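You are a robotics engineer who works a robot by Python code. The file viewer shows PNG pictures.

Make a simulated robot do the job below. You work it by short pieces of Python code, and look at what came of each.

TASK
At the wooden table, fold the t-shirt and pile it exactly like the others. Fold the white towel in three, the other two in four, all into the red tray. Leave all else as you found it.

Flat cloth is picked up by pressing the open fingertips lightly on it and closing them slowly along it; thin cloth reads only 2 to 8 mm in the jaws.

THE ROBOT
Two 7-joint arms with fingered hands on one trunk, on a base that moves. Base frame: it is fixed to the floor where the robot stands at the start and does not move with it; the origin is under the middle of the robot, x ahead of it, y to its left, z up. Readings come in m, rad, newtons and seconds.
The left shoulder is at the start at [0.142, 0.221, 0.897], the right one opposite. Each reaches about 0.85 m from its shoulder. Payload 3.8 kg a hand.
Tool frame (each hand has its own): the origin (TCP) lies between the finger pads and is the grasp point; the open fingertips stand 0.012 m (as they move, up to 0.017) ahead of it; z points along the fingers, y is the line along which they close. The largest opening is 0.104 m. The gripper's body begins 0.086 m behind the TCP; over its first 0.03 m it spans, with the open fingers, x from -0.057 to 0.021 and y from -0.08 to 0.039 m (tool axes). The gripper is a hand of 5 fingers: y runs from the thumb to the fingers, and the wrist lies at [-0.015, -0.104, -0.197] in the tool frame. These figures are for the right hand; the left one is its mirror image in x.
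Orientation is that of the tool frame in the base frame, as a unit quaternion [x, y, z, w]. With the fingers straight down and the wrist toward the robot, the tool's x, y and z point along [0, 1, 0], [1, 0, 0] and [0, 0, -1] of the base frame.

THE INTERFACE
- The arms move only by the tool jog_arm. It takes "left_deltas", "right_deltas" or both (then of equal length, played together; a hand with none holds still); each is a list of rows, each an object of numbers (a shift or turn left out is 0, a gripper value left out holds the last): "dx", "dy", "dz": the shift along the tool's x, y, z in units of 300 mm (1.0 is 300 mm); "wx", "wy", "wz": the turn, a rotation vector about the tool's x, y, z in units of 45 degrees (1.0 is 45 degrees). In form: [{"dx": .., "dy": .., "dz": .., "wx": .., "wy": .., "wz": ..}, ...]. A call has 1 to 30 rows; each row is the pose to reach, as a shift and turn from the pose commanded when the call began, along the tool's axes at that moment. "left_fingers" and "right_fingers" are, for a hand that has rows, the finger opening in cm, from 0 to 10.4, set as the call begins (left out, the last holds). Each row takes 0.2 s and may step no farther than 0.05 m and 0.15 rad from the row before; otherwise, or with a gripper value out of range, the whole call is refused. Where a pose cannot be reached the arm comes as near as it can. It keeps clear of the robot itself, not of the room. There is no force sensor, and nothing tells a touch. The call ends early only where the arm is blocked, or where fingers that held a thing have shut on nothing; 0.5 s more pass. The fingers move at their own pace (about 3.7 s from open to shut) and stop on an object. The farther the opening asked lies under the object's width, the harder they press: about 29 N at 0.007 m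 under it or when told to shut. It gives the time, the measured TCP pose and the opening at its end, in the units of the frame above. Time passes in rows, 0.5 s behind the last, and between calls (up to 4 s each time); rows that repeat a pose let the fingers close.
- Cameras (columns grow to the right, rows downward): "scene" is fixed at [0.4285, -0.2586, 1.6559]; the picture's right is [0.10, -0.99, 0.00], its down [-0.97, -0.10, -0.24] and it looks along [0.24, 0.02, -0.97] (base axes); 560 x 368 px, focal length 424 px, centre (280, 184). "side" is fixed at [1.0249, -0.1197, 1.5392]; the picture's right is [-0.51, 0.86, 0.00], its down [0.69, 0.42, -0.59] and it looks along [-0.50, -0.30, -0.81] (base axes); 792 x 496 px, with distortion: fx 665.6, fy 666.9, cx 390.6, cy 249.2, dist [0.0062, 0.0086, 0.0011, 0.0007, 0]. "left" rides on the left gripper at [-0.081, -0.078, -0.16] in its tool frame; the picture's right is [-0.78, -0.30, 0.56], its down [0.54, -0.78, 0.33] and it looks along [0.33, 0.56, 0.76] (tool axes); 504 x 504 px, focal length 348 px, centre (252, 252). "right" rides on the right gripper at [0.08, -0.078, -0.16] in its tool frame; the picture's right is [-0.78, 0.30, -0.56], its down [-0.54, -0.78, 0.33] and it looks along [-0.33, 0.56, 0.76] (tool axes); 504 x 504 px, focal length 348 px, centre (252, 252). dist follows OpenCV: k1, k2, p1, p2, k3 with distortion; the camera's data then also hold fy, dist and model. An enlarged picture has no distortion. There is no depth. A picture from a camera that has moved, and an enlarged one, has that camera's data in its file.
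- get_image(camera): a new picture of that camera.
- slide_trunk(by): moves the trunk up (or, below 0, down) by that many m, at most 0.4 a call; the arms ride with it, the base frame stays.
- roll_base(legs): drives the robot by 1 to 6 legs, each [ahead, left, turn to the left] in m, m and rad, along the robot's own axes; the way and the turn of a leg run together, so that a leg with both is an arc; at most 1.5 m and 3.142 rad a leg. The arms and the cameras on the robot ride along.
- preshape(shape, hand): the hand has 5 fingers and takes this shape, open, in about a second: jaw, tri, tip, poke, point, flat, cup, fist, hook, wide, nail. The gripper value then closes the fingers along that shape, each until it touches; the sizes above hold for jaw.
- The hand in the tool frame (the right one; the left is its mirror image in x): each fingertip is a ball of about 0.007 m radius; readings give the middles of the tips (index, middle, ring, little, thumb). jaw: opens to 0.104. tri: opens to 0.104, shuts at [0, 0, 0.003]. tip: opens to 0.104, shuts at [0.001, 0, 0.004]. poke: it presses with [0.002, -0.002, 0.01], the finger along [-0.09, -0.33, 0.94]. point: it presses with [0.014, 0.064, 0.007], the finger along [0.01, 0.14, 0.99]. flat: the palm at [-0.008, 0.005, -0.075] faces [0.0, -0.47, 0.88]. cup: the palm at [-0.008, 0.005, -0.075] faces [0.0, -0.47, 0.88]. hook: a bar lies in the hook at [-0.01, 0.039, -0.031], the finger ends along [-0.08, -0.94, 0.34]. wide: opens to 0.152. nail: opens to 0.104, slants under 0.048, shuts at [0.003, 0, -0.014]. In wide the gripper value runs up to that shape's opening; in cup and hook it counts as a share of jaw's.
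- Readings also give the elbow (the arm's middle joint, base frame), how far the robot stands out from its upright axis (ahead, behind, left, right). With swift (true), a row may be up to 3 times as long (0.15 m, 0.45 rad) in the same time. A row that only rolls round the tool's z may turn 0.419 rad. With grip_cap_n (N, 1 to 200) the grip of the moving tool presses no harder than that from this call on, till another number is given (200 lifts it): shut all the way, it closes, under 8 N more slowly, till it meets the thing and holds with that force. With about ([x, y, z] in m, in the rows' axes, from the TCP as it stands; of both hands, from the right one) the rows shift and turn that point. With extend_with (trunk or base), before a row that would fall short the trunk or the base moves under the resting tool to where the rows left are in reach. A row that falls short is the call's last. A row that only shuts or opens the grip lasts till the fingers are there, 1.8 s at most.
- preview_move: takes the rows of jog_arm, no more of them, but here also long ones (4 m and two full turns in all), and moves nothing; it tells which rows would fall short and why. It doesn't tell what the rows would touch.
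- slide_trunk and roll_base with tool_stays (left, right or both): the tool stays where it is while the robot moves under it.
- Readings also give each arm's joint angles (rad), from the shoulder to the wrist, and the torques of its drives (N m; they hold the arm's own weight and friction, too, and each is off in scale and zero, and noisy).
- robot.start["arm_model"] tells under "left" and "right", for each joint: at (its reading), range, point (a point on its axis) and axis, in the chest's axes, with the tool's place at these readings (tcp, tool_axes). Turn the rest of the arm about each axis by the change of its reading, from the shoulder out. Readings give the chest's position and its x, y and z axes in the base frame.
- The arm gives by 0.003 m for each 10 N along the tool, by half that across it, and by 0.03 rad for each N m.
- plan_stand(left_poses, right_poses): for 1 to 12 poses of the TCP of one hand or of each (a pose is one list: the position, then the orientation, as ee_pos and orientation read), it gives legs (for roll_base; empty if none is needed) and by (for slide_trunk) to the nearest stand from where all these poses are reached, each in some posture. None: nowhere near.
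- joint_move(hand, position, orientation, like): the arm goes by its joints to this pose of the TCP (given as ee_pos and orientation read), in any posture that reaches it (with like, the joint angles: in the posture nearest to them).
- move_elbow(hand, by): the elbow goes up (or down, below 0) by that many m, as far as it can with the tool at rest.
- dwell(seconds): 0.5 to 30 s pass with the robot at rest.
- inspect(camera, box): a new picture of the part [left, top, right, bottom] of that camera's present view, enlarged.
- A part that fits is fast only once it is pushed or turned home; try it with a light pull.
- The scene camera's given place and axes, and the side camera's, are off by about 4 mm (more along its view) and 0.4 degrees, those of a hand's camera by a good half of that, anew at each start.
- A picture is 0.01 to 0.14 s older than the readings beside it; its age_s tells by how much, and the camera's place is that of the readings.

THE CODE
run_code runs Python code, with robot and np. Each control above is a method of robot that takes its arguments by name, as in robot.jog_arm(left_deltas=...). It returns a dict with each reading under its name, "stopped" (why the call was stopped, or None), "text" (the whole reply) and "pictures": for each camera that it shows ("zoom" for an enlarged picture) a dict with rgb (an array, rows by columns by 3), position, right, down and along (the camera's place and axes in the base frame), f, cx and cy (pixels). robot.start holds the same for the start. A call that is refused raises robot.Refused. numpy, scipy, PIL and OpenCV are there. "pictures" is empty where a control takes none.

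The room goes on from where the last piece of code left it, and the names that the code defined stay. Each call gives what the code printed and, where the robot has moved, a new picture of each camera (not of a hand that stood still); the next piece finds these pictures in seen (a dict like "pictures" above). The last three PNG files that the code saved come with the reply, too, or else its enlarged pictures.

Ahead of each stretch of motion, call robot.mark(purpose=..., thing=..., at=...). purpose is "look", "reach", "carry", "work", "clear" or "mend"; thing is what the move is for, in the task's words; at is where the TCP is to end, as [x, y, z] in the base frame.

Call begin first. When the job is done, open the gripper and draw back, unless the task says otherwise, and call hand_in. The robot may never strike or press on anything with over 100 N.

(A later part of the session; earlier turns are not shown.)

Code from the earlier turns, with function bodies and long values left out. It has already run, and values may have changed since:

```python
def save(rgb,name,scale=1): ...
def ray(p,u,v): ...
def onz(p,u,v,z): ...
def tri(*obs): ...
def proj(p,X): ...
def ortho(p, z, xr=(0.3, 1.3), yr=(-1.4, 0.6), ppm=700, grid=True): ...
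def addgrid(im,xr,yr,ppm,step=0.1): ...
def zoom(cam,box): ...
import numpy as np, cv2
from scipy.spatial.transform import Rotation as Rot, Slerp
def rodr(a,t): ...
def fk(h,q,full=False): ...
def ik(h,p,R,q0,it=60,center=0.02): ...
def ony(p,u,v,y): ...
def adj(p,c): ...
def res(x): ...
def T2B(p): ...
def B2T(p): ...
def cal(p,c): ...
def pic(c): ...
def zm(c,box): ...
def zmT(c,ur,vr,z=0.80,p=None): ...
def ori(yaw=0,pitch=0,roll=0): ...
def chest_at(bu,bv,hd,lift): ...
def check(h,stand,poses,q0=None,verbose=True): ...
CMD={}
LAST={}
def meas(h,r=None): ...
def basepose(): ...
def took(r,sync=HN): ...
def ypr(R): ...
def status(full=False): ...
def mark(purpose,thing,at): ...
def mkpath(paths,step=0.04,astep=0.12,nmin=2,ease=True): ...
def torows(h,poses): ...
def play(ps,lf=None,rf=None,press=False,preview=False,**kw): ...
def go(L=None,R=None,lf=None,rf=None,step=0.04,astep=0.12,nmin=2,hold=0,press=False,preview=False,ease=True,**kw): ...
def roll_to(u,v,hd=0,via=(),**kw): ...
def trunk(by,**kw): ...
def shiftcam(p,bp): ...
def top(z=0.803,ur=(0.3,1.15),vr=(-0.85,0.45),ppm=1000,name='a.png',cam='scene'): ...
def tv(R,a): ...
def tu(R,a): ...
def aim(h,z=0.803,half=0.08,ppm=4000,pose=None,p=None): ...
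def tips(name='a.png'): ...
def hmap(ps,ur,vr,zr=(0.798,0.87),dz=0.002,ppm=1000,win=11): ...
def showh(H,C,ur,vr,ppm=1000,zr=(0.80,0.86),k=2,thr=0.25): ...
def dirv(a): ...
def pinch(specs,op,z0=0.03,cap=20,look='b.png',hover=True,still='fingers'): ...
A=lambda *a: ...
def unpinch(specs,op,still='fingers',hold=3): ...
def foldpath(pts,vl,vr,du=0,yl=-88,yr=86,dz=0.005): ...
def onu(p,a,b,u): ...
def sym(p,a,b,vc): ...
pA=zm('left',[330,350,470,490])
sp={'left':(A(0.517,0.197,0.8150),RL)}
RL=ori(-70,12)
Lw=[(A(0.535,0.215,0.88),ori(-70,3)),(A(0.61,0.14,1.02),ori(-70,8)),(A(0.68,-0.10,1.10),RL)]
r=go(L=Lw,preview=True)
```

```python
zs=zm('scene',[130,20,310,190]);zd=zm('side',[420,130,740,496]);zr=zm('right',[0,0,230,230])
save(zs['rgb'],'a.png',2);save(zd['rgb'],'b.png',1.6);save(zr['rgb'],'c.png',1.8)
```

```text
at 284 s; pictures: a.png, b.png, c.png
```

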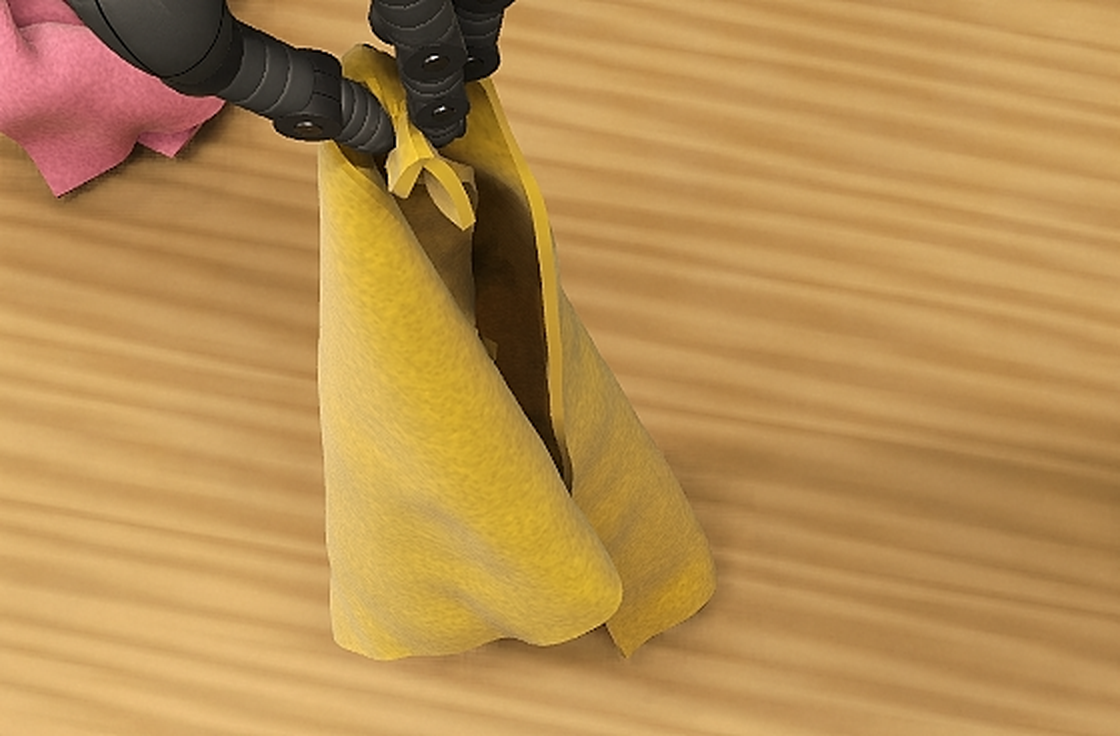

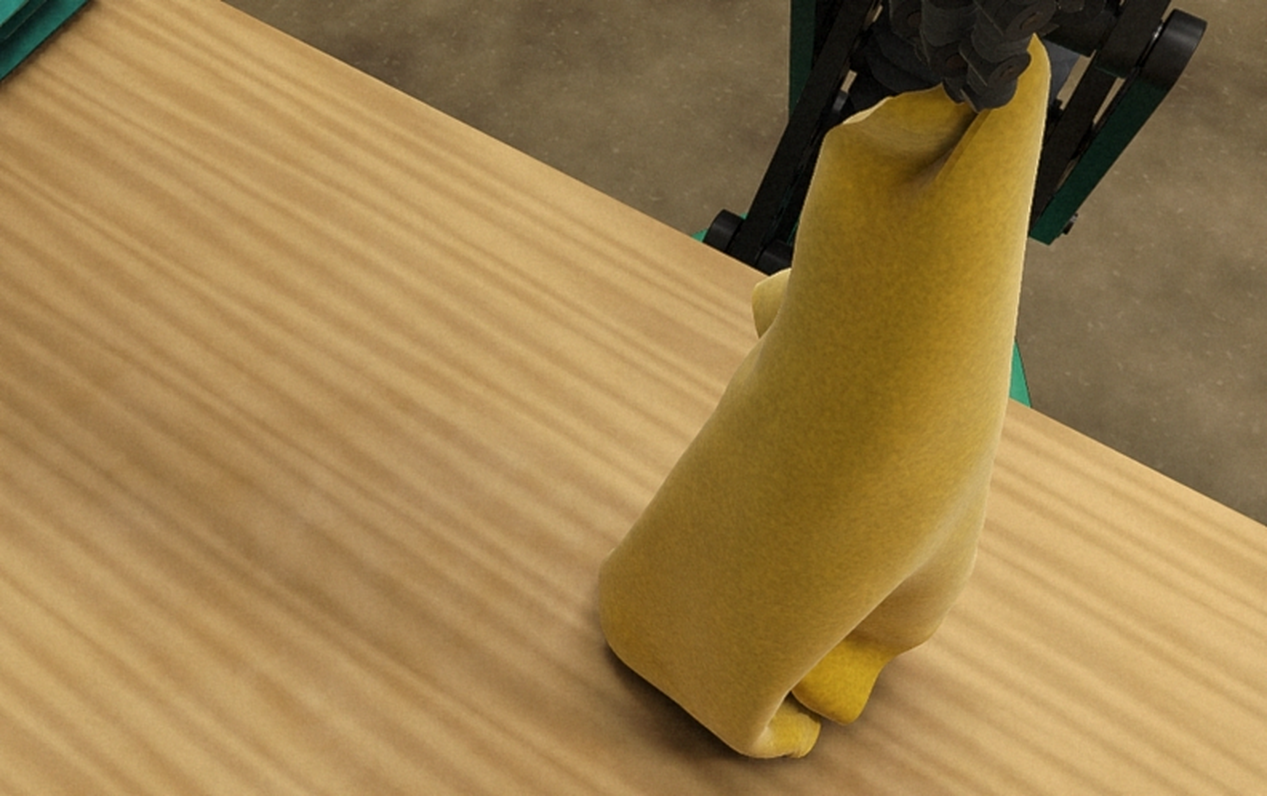

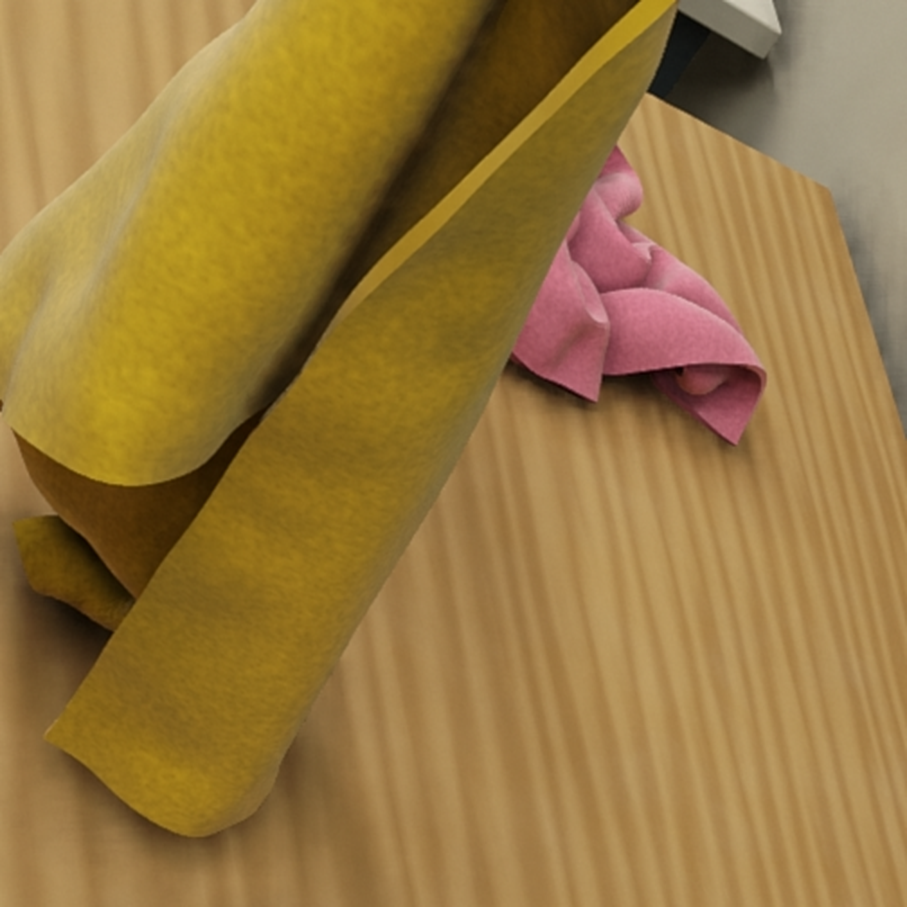

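```python
print('long corner',tri((zs,627/2,657/2),(zr,47/1.8,737/1.8)))
print('roll',tri((zs,715/2,590/2),(zr,215/1.8,832/1.8),(zd,600/1.6,590/1.6)))
print('short edge',tri((zs,620/2,600/2),(zr,140/1.8,485/1.8)))
print('tip',tri((zr,17/1.8,522/1.8),(zd,850/1.6,722/1.6)))
```

```text
long corner (array([ 0.6571, -0.113 ,  0.8188]), [0.0005, 0.0005])
roll (array([ 0.7049, -0.1469,  0.8128]), [0.0066, 0.0064, 0.0009])
short edge (array([ 0.6348, -0.1339,  1.0025]), [0.004, 0.004])
tip (array([0.674 , 0.0013, 0.7768]), [0.0086, 0.0086])
at 284 s; pictures: none, as the robot has not moved
```

```python
def hz(az,down,hand='right'):
    a,d=np.radians(az),np.radians(down)
    z=np.array([np.cos(a)*np.cos(d),np.sin(a)*np.cos(d),-np.sin(d)])
    x=np.array([0,0,1.])-z*z[2];x/=np.linalg.norm(x)
    if hand=='left': x=-x
    return np.column_stack([x,np.cross(z,x),z])
Lw=[(A(0.68,-0.085,1.33),ori(-45,15)),(A(0.69,-0.06,1.355),ori(10,20))]
Rw=[(A(0.62,-0.33,1.12),Slerp([0,1],Rot.from_matrix([CMD['right'][1],hz(45,20)]))(0.5).as_matrix()),(A(0.60,-0.22,0.99),hz(45,20))]
r=go(L=Lw,R=Rw,preview=True)
check('right',(0.148,-0.132,0,0.422),[Rw[-1],(A(0.71,-0.07,0.945),hz(42,20))],q0=LAST['right_joint angles'])
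check('left',(0.148,-0.132,0,0.422),Lw,q0=LAST['left_joint angles'])
```

```text
preview 18 rows: every row is in reach
left fingertips at the last pose, as now bent (base frame): [[0.692, -0.097, 1.354], [0.692, -0.084, 1.353], [0.683, -0.068, 1.355], [0.679, -0.053, 1.368], [0.677, -0.096, 1.35]]
right fingertips at the last pose, as now bent (base frame): [[0.612, -0.27, 0.996], [0.607, -0.274, 0.98], [0.601, -0.28, 0.966], [0.59, -0.292, 0.955], [0.569, -0.226, 0.99]]
right [ 0.6  -0.22  0.99] err 0.000 0.00 q [-0.42 -0.03 -0.19  1.97 -0.3  -0.28  1.55] margin 0.37 j2 elbow [ 0.07 -0.34  1.07]
right [ 0.71 -0.07  0.94] err 0.000 0.00 q [ 0.14 -0.19 -0.49  1.22 -1.34 -0.48  2.7 ] margin 0.21 j2 elbow [ 0.22 -0.28  1.07]
left [ 0.68 -0.08  1.33] err 0.000 0.00 q [ 1.26  0.57 -0.74  1.72  1.21 -1.35  0.14] margin 0.66 j6 elbow [0.41 0.23 1.29]
left [ 0.69 -0.06  1.36] err 0.000 0.00 q [ 2.01  0.59 -1.62  1.82  0.99 -1.5   1.41] margin 0.51 j6 elbow [0.4  0.23 1.46]
at 284 s; pictures: scene, side
```

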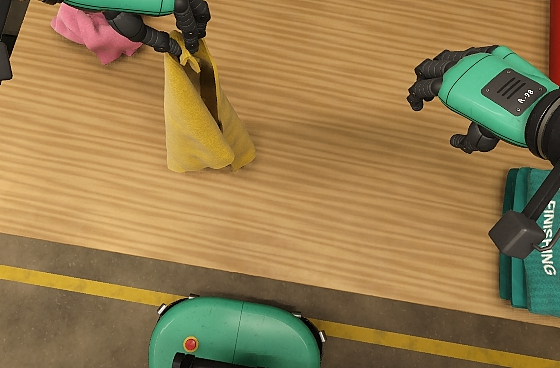

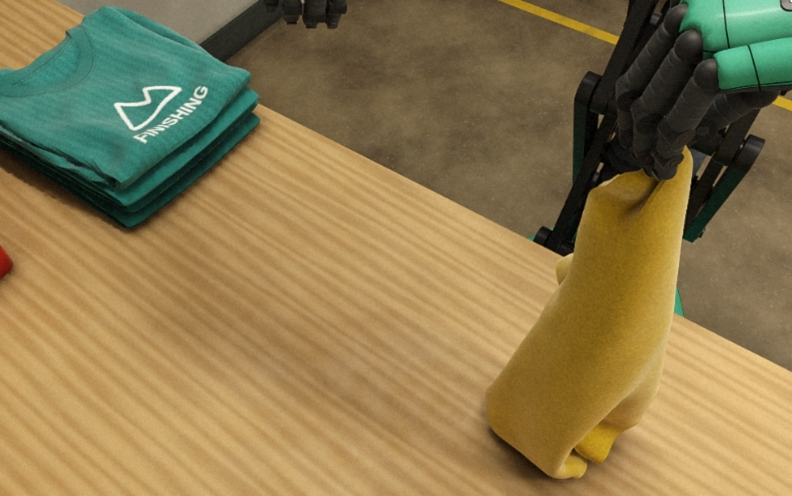

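```python
q=LAST['right_joint angles']
for az in [35,50,65]:
  for dn in [20,35]:
    print(az,dn,end=' ');check('right',(0.148,-0.132,0,0.422),[(A(0.72,-0.15,0.945),hz(az,dn))],q0=q)
check('left',(0.148,-0.132,0,0.422),[(A(0.70,-0.13,1.355),ori(15,25))],q0=LAST['left_joint angles'])
```

```text
35 20 right [ 0.72 -0.15  0.94] err 0.000 0.00 q [ 0.07 -0.16 -0.35  1.33 -1.32 -0.46  2.64] margin 0.24 j2 elbow [ 0.21 -0.3   1.07]
35 35 right [ 0.72 -0.15  0.94] err 0.000 0.00 q [ 0.19 -0.02 -0.55  1.41 -0.79 -0.82  2.21] margin 0.38 j2 elbow [ 0.24 -0.33  1.07]
50 20 right [ 0.72 -0.15  0.94] err 0.000 0.00 q [ 0.06 -0.12 -0.23  1.37 -0.42 -0.17  1.69] margin 0.28 j2 elbow [ 0.21 -0.31  1.07]
50 35 right [ 0.72 -0.15  0.94] err 0.000 0.00 q [ 0.16  0.05 -0.46  1.46 -0.42 -0.59  1.78] margin 0.45 j2 elbow [ 0.23 -0.35  1.07]
65 20 right [ 0.72 -0.15  0.94] err 0.000 0.00 q [ 0.18  0.11 -0.36  1.31  0.91 -0.2   0.57] margin 0.51 j2 elbow [ 0.24 -0.37  1.07]
65 35 right [ 0.72 -0.15  0.94] err 0.000 0.00 q [ 0.2   0.1  -0.38  1.43  0.22 -0.49  1.11] margin 0.50 j2 elbow [ 0.24 -0.37  1.07]
left [ 0.7  -0.13  1.36] err 0.000 0.00 q [ 2.08  0.3  -1.73  1.66  0.97 -1.55  1.6 ] margin 0.46 j6 elbow [0.41 0.15 1.49]
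at 284 s; pictures: none, as the robot has not moved
```

```python
def slerpR(Ra,Rb,t): return Slerp([0,1],Rot.from_matrix([Ra,Rb]))(t).as_matrix()
mark('reach','yellow towel',[0.61,-0.27,1.01])
Lw=[(A(0.685,-0.105,1.335),ori(-50,15)),(A(0.70,-0.115,1.355),ori(10,25))]
Rw=[(A(0.63,-0.35,1.14),slerpR(CMD['right'][1],hz(50,30),0.4)),(A(0.61,-0.27,1.01),hz(50,30))]
r=go(L=Lw,R=Rw,preview=True)
if 'every row' in r['text']:
    go(L=Lw,R=Rw,step=0.04,astep=0.13);status()
```

```text
preview 17 rows: every row is in reach
left fingertips at the last pose, as now bent (base frame): [[0.7, -0.152, 1.355], [0.7, -0.139, 1.353], [0.69, -0.123, 1.355], [0.685, -0.109, 1.368], [0.685, -0.151, 1.349]]
right fingertips at the last pose, as now bent (base frame): [[0.621, -0.317, 1.015], [0.615, -0.324, 1.0], [0.608, -0.332, 0.988], [0.597, -0.347, 0.98], [0.574, -0.279, 1.01]]
t 288.1 stopped None base [ 0.148 -0.132  0.   ] lift [-0.422, 0.034]
  left [ 0.7005 -0.1142  1.3565] ypr [10.  24.7  0.1] w 0.0 q [ 1.32  0.21 -0.88  1.75  0.23 -1.86  0.98] elb [0.45 0.12 1.3 ]
  right [ 0.6099 -0.27    1.0109] ypr [-39.9   0.4  60. ] w 0.0449 q [-0.35  0.06 -0.08  2.1   0.12 -0.58  1.14] elb [ 0.09 -0.37  1.07]
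at 288 s; pictures: scene, right, left, side
```

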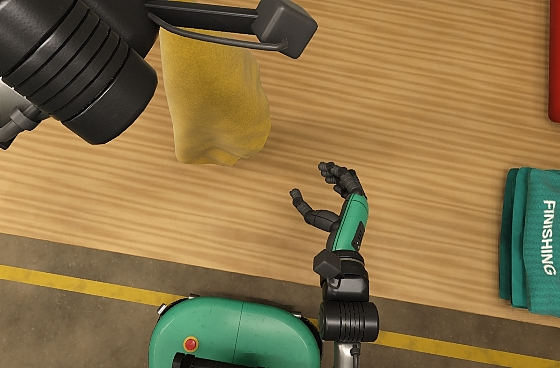

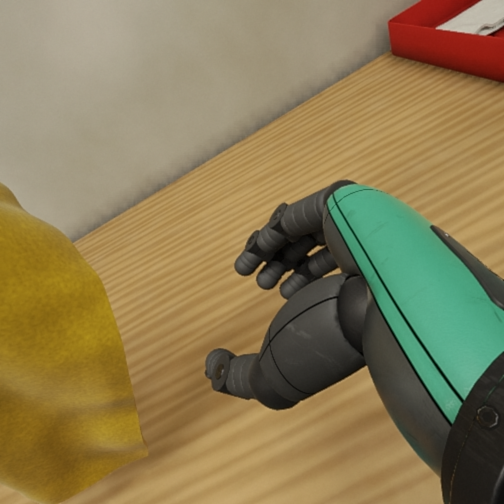

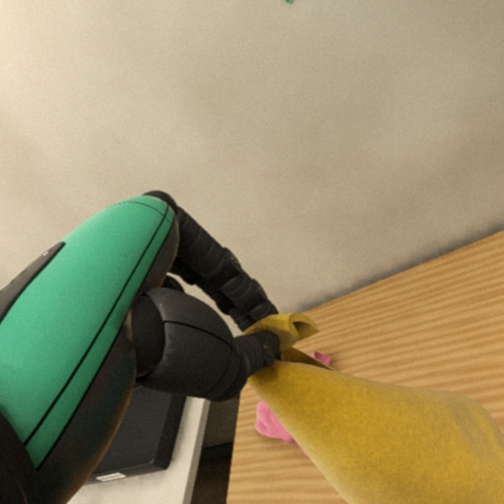

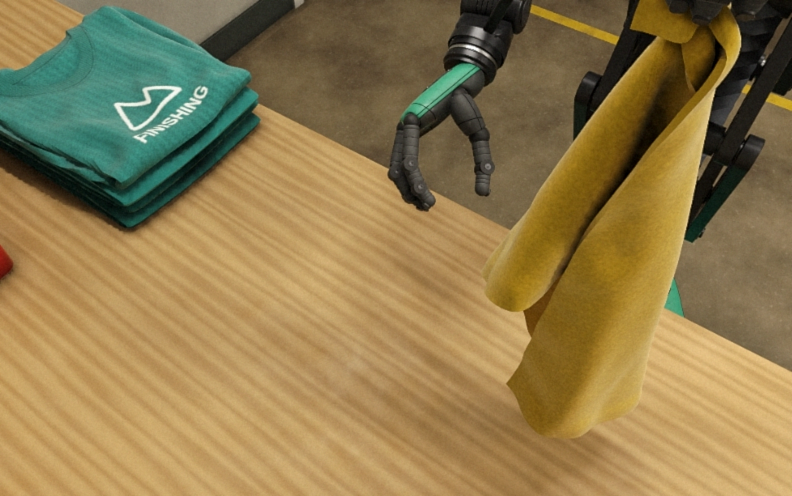

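```python
zs=zm('scene',[150,30,310,180]);zd=zm('side',[440,150,740,470]);zr=zm('right',[0,170,334,504])
save(zs['rgb'],'a.png',1.8);save(zd['rgb'],'b.png',1.6);save(zr['rgb'],'c.png',1.6)
sd=pic('side');pr_=pic('right');sc=pic('scene')
print(tri((sd,507,383),(pr_,147,455)))
for z in [0.85,0.88,0.91,0.94]:
    X=onz(sd,507,383,z);print(X.round(3),np.round(proj(pr_,X),0),np.round(proj(sc,X),0))
```

```text
(array([ 0.6699, -0.1152,  0.8401]), [0.0236, 0.0236])
[ 0.69  -0.133  0.85 ] [171. 403.] [247. 153.]
[ 0.705 -0.13   0.88 ] [150. 381.] [245. 141.]
[ 0.72  -0.127  0.91 ] [128. 358.] [244. 128.]
[ 0.734 -0.124  0.94 ] [104. 334.] [243. 115.]
at 294 s; pictures: a.png, b.png, c.png
```

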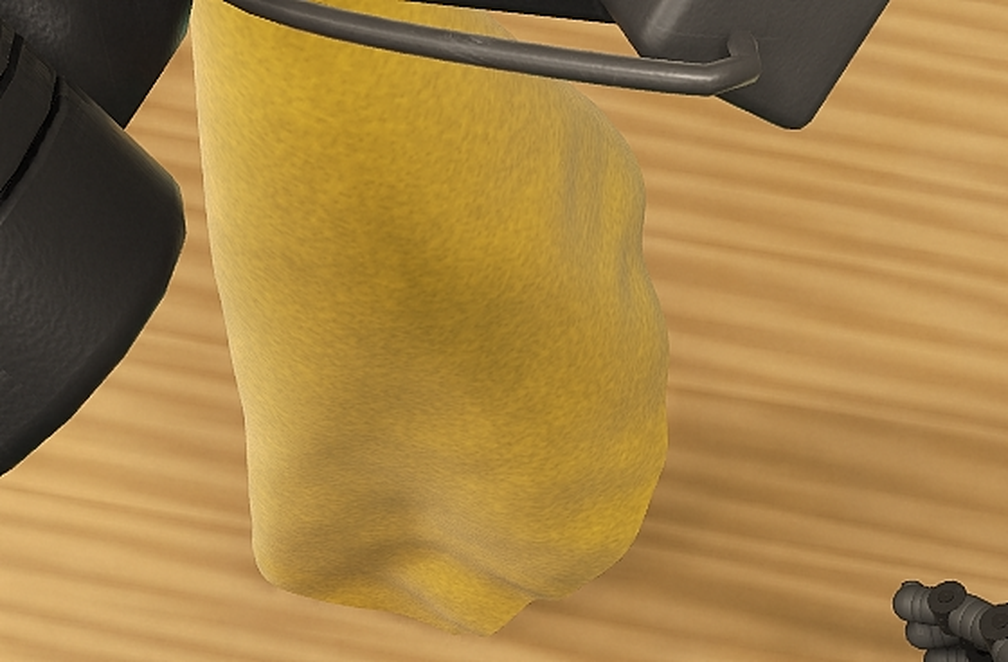

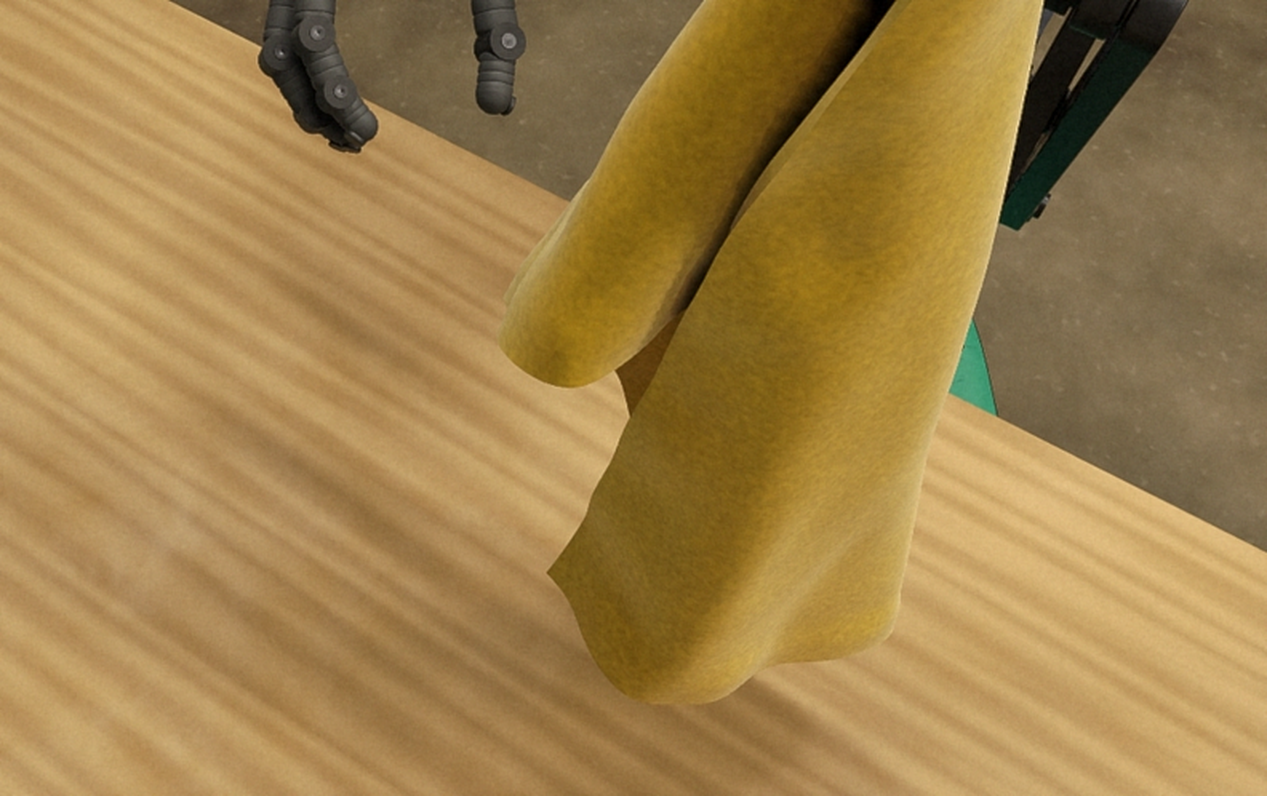

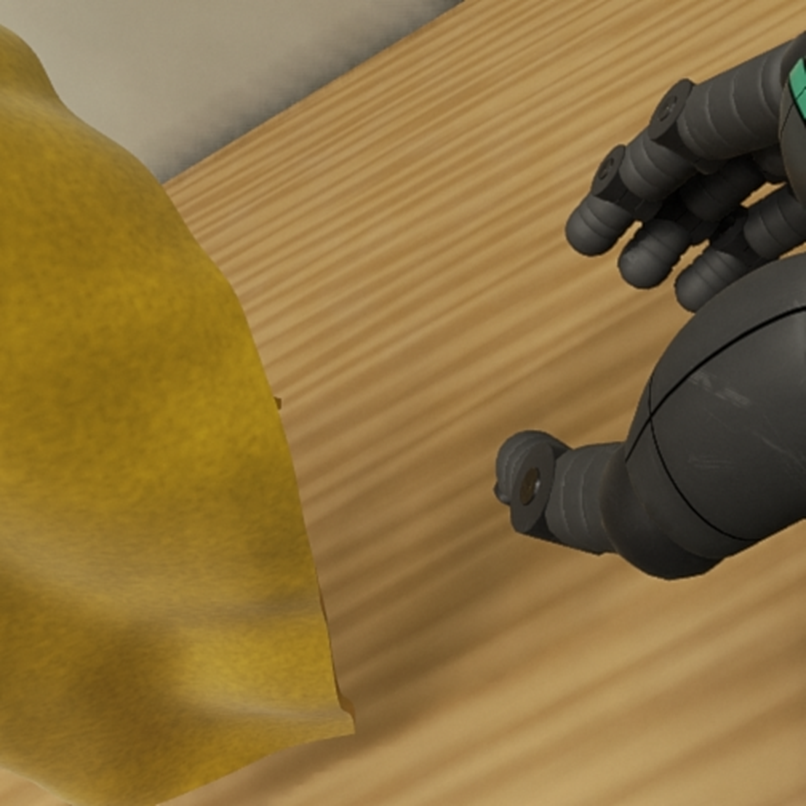

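```python
zd=zm('side',[440,150,740,470]);zr=zm('right',[0,170,334,504])
C1=tri((zd,547/1.6,572/1.6),(zr,281/1.6,403/1.6));print(C1)
for a,b in [(575,620),(600,665),(650,700),(720,697),(770,665),(890,635)]:
    print((a,b),[onz(zd,a/1.6,b/1.6,z).round(3) for z in [0.93,0.915,0.89]])
print('long edge',[onz(zd,a/1.6,b/1.6,z).round(3) for a,b,z in [(590,495,0.98),(630,420,1.02),(690,310,1.09)]])
print('diag tip',tri((zs,492/1.8,635/1.8),(zr,353/1.6,733/1.6)))
print('lobe',tri((zd,500/1.6,345/1.6),(zs,645/1.8,200/1.8)), tri((zd,505/1.6,300/1.6),(zs,668/1.8,360/1.8),(zr,238/1.6,295/1.6)))
save(zd['rgb'],'b.png',1.2)
```

```text
(array([ 0.73  , -0.1304,  0.9322]), [0.0011, 0.0011])
(575, 620) [array([ 0.74 , -0.111,  0.93 ]), array([ 0.733, -0.112,  0.915]), array([ 0.721, -0.114,  0.89 ])]
(600, 665) [array([ 0.751, -0.095,  0.93 ]), array([ 0.744, -0.095,  0.915]), array([ 0.733, -0.097,  0.89 ])]
(650, 700) [array([ 0.753, -0.073,  0.93 ]), array([ 0.746, -0.073,  0.915]), array([ 0.735, -0.073,  0.89 ])]
(720, 697) [array([ 0.737, -0.051,  0.93 ]), array([ 0.73 , -0.051,  0.915]), array([ 0.718, -0.05 ,  0.89 ])]
(770, 665) [array([ 0.715, -0.041,  0.93 ]), array([ 0.707, -0.04 ,  0.915]), array([ 0.694, -0.039,  0.89 ])]
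(890, 635) [array([ 0.678, -0.007,  0.93 ]), array([ 0.669, -0.006,  0.915]), array([ 0.655, -0.003,  0.89 ])]
long edge [array([ 0.716, -0.126,  0.98 ]), array([ 0.704, -0.123,  1.02 ]), array([ 0.699, -0.118,  1.09 ])]
diag tip (array([ 0.6374, -0.1023,  0.8571]), [0.0029, 0.0029])
lobe (array([ 0.7422, -0.1639,  1.0845]), [0.0003, 0.0003]) (array([ 0.6956, -0.1797,  1.0266]), [0.0078, 0.0141, 0.0123])
at 294 s; pictures: b.png
```

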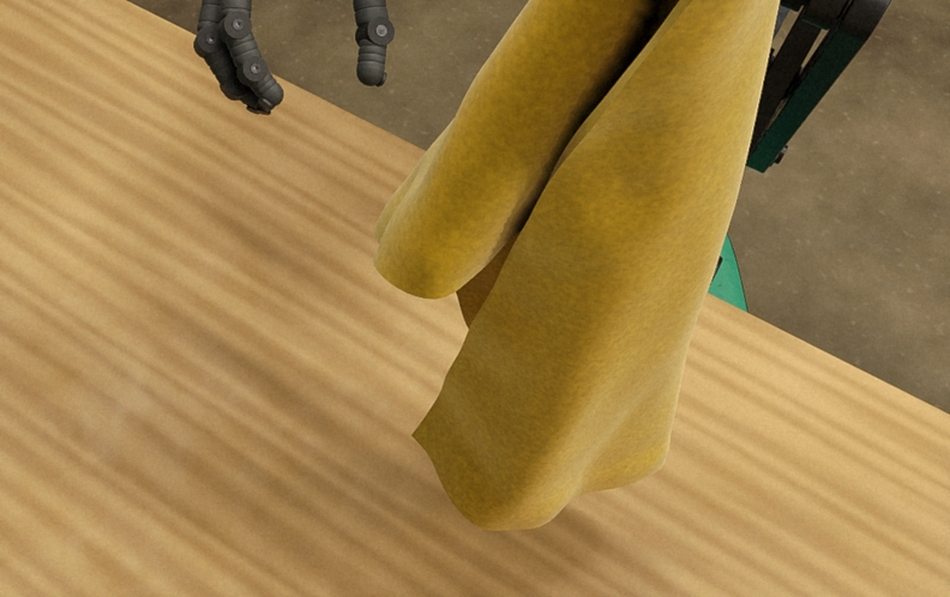

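```python
def match(pa,pts,pb,poly,sa=1,sb=1):
    poly=np.array(poly,float);out=[]
    dense=np.vstack([np.linspace(poly[i],poly[i+1],30) for i in range(len(poly)-1)])
    for a in pts:
        rs=[tri((pa,a[0]/sa,a[1]/sa),(pb,b[0]/sb,b[1]/sb)) for b in dense]
        k=int(np.argmin([r[1][0] for r in rs]));out.append(rs[k])
    return out
for o in match(zs,[(645,200),(668,360),(660,480),(625,560),(530,605),(492,635)],zr,[(0,25),(60,100),(160,180),(240,300),(290,460),(320,590),(353,733)],1.8,1.6): print(o)
Rg=hz(82,22)
G=A(0.734,-0.108,0.955)
Rw=[(G-Rg[:,2]*0.14+A(0.0,0,0.0),slerpR(CMD['right'][1],Rg,0.8)),(G-Rg[:,2]*0.065,Rg)]
r=go(R=Rw+[(G,Rg)],preview=True)
check('right',(0.148,-0.132,0,0.422),Rw+[(G,Rg)],q0=LAST['right_joint angles'])
```

```text
(array([ 0.7427, -0.1642,  1.0836]), [0.0001, 0.0001])
(array([ 0.7075, -0.1765,  1.0335]), [0.0001, 0.0001])
(array([ 0.6707, -0.1789,  1.0079]), [0.0002, 0.0002])
(array([ 0.6468, -0.1687,  0.9797]), [0.0001, 0.0001])
(array([ 0.6448, -0.1242,  0.9003]), [0.0, 0.0])
(array([ 0.6383, -0.1048,  0.8645]), [0.0002, 0.0002])
preview 9 rows: every row is in reach
right fingertips at the last pose, as now bent (base frame): [[0.758, -0.146, 0.96], [0.757, -0.152, 0.944], [0.755, -0.162, 0.931], [0.753, -0.179, 0.92], [0.697, -0.138, 0.955]]
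right [ 0.72 -0.24  1.01] err 0.000 0.00 q [ 0.31  0.57 -0.53  1.49  1.36 -0.36  0.55] margin 0.97 j2 elbow [ 0.26 -0.5   1.12]
right [ 0.73 -0.17  0.98] err 0.000 0.00 q [ 0.39  0.36 -0.55  1.25  1.58 -0.42  0.17] margin 0.76 j2 elbow [ 0.29 -0.44  1.1 ]
right [ 0.73 -0.11  0.96] err 0.000 0.00 q [ 0.44  0.19 -0.57  1.07  1.58 -0.37  0.05] margin 0.59 j2 elbow [ 0.31 -0.39  1.1 ]
at 294 s; pictures: scene, side
```

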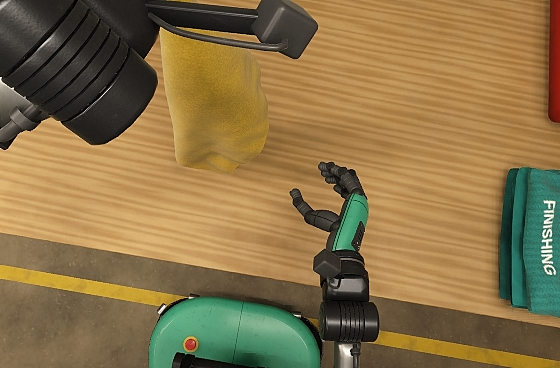

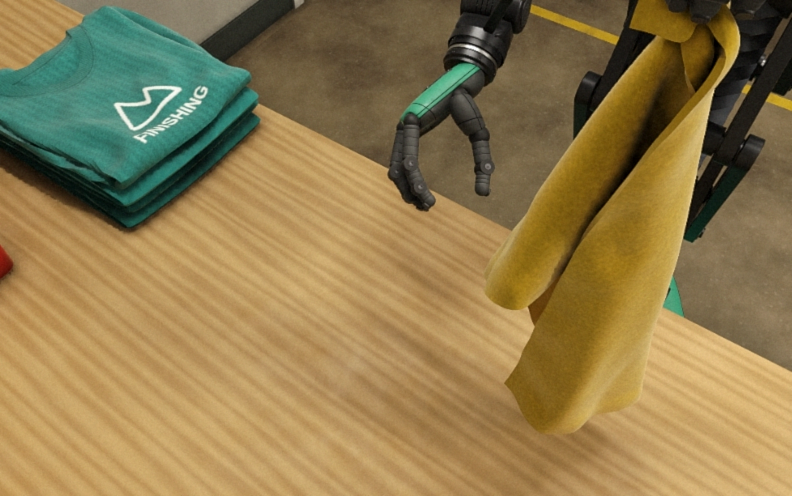

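```python
Rg=hz(80,16)
G=A(0.734,-0.108,0.955);dh=dirv(80)
mark('reach','yellow towel',list(G))
Rw=[(G-dh*0.14+A(-0.01,0,0.012),slerpR(CMD['right'][1],Rg,0.8)),(G-dh*0.06,Rg)]
go(R=Rw,step=0.03);status()
zd=zm('side',[400,230,660,470]);zr=zm('right',[60,170,340,450])
save(zd['rgb'],'a.png',1.4);save(zr['rgb'],'b.png',1.6)
```

```text
t 296.4 stopped None base [ 0.148 -0.132  0.   ] lift [-0.422, 0.034]
  left [ 0.7007 -0.1152  1.3565] ypr [ 9.8 24.7  0.2] w 0.0 q [ 1.32  0.21 -0.88  1.75  0.23 -1.86  0.97] elb [0.45 0.12 1.3 ]
  right [ 0.724  -0.1672  0.955 ] ypr [-10.   -0.2  74.1] w 0.0449 q [ 0.84  0.57 -1.51  1.13  0.94  0.33  1.55] elb [ 0.36 -0.49  1.18]
at 297 s; pictures: scene, right, side, a.png, b.png
```

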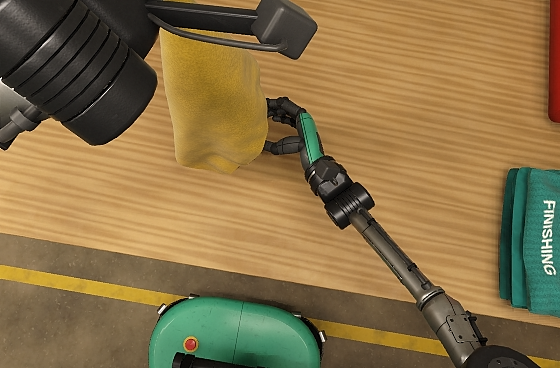

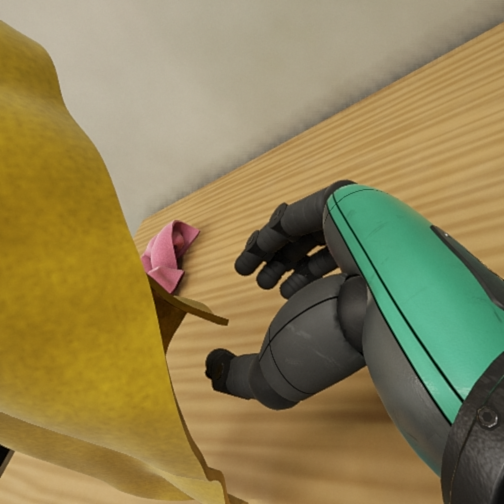

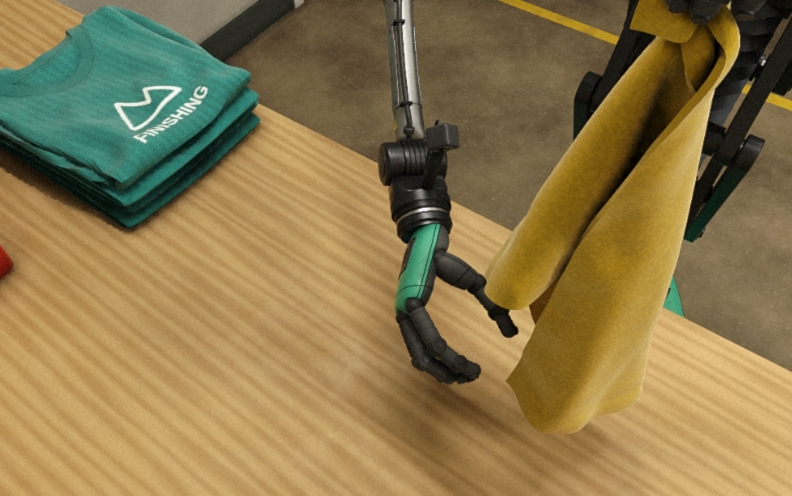

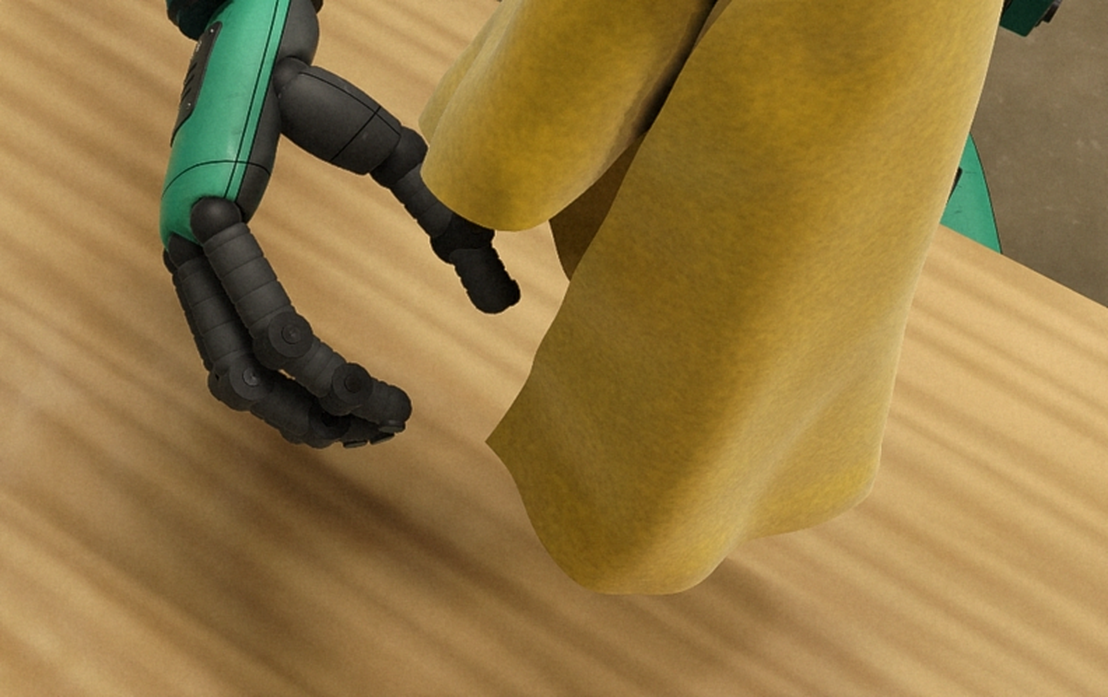

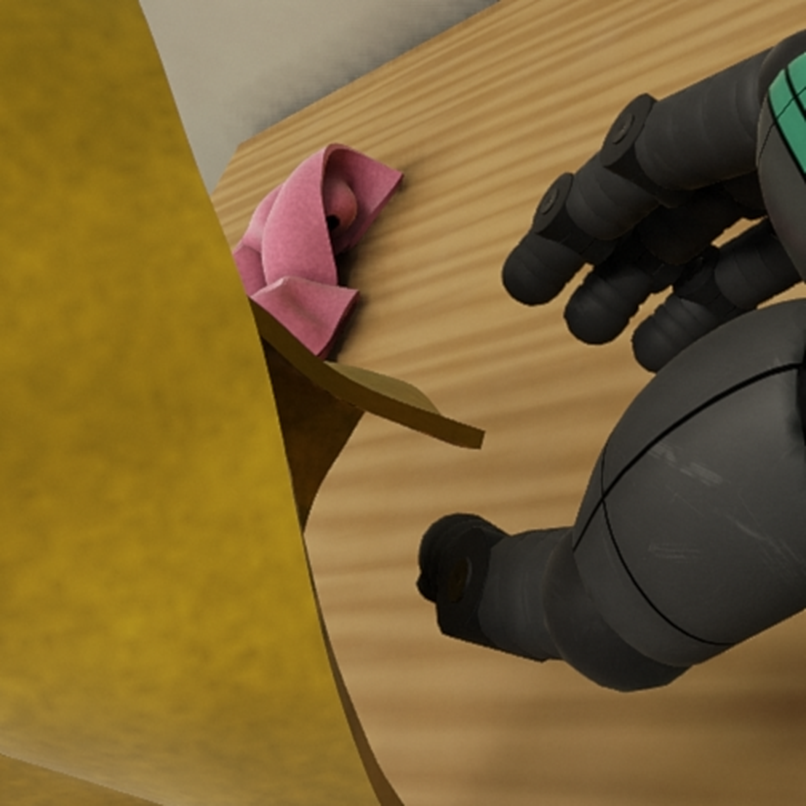

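```python
zz=zm('right',[135,210,215,290]);save(zz['rgb'],'a.png',2)
zd=zm('side',[400,230,660,470]);zr=zm('right',[60,170,340,450])
print(tri((zd,486/1.4,441/1.4),(zr,483/1.6,438/1.6)))
```

```text
(array([ 0.7338, -0.1283,  0.9345]), [0.0039, 0.0039])
at 297 s; pictures: a.png
```

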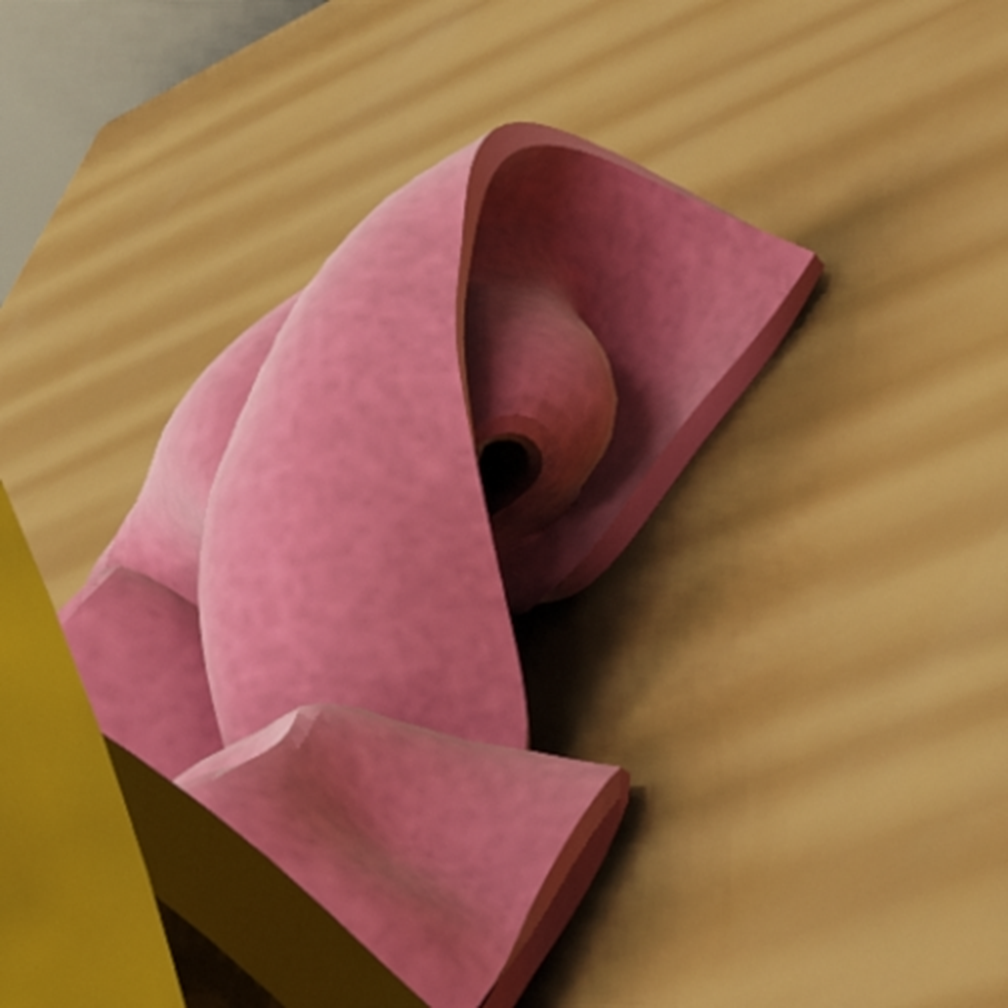

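```python
G=A(0.734,-0.105,0.957)
go(R=[(G,Rg)],rf=3.0,step=0.018)
go(R=[(G,Rg)],rf=0,nmin=5,hold=1,ease=False,grip_cap_n=20)
status(True)
zd=zm('side',[400,230,660,470]);zr=zm('right',[60,170,340,450])
save(zd['rgb'],'a.png',1.4);save(zr['rgb'],'b.png',1.6)
```

```text
t 300.0 stopped None base [ 0.148 -0.132  0.   ] lift [-0.422, 0.034]
  left [ 0.7006 -0.1151  1.3566] ypr [ 9.8 24.7  0.2] w 0.0 q [ 1.32  0.21 -0.88  1.75  0.23 -1.86  0.97] elb [0.45 0.12 1.3 ]
    tips [[-0.0024, 0.0054, 0.0033], [0.0103, 0.0068, 0.0054], [0.0273, 0.0025, 0.0005], [0.0427, 0.002, -0.0129], [0.0047, -0.0106, 0.0033]] tq [16.77, -2.91, 7.69, 2.2, -0.79, 0.63, 0.21]
  right [ 0.734  -0.1053  0.957 ] ypr [-9.9  0.2 74.2] w 0.0 q [ 0.81  0.4  -1.42  1.03  0.96  0.26  1.45] elb [ 0.37 -0.45  1.16]
    tips [[0.0064, 0.0053, 0.0055], [-0.0113, 0.0033, 0.0049], [-0.028, -0.0015, 0.0001], [-0.0432, 0.0012, -0.0121], [-0.0009, -0.0111, 0.0041]] tq [11.94, -0.06, 4.32, 3.2, 0.03, 0.82, -0.08]
at 300 s; pictures: scene, right, side, a.png, b.png
```

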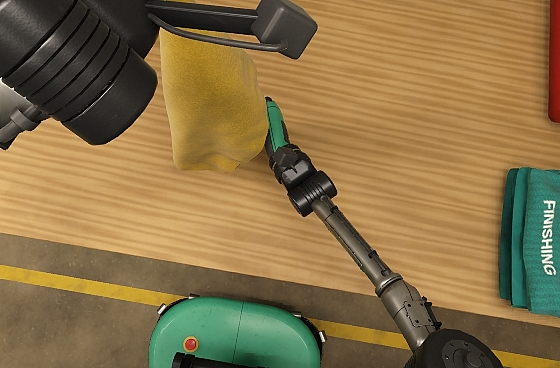

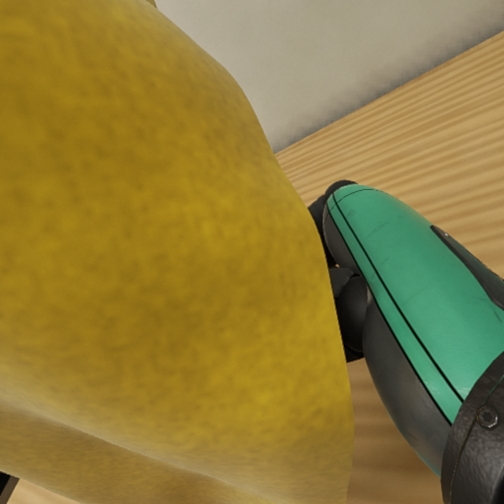

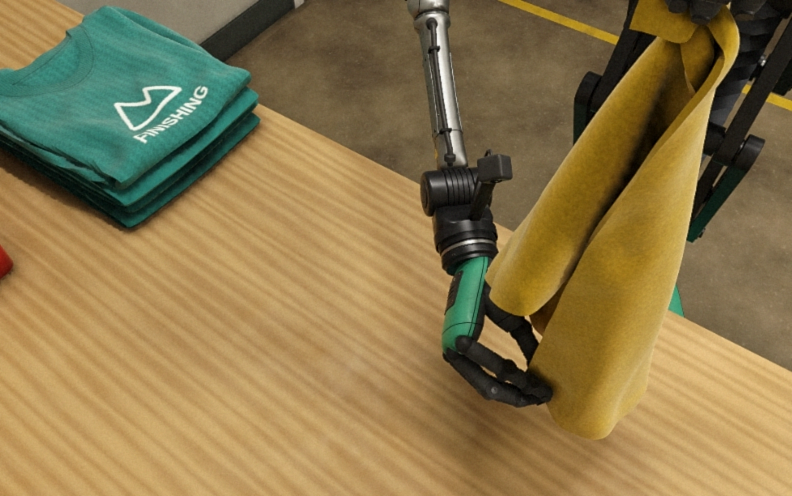

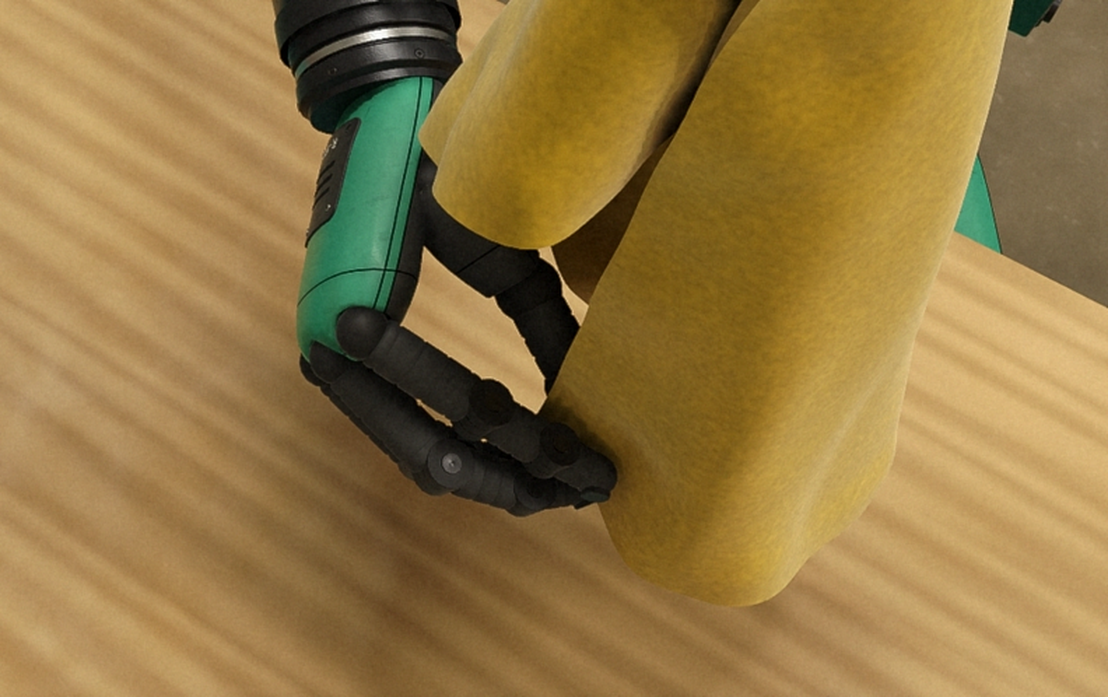

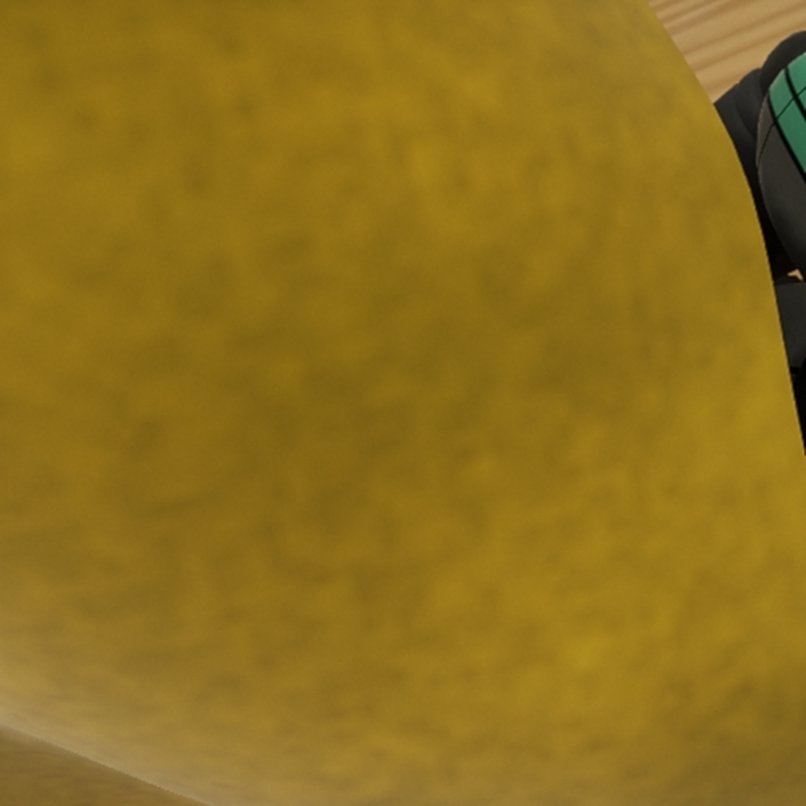

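```python
mark('work','yellow towel',[0.66,-0.17,1.16])
RRf=ori(10,15);RLf=ori(-100,15)
Lw=[(A(0.685,-0.055,1.32),ori(-45,20)),(A(0.66,0.025,1.165),RLf)]
Rw=[(A(0.715,-0.255,1.01),slerpR(Rg,RRf,0.4)),(A(0.66,-0.365,1.16),RRf)]
r=go(L=Lw,R=Rw,step=0.035,preview=True)
if 'every row' in r['text']:
    go(L=Lw,R=Rw,step=0.035);status()
```

```text
preview 18 rows: every row is in reach
left fingertips at the last pose, as now bent (base frame): [[0.657, -0.016, 1.162], [0.669, -0.021, 1.161], [0.687, -0.019, 1.164], [0.702, -0.019, 1.177], [0.666, -0.002, 1.159]]
right fingertips at the last pose, as now bent (base frame): [[0.642, -0.392, 1.158], [0.644, -0.409, 1.157], [0.64, -0.426, 1.161], [0.641, -0.441, 1.173], [0.629, -0.4, 1.154]]
t 304.5 stopped None base [ 0.148 -0.132  0.   ] lift [-0.422, 0.034]
  left [0.6592 0.0238 1.1649] ypr [-99.7  15.1  -0.3] w 0.0 q [ 0.98  0.52 -0.5   1.19  1.7  -1.77 -1.24] elb [0.39 0.22 1.23]
  right [ 0.6574 -0.3637  1.1608] ypr [ 9.9 15.  -0.3] w 0.0 q [ 1.16  1.27 -1.22  2.13  0.79 -0.93  0.88] elb [ 0.27 -0.63  1.32]
at 305 s; pictures: scene, right, left, side
```

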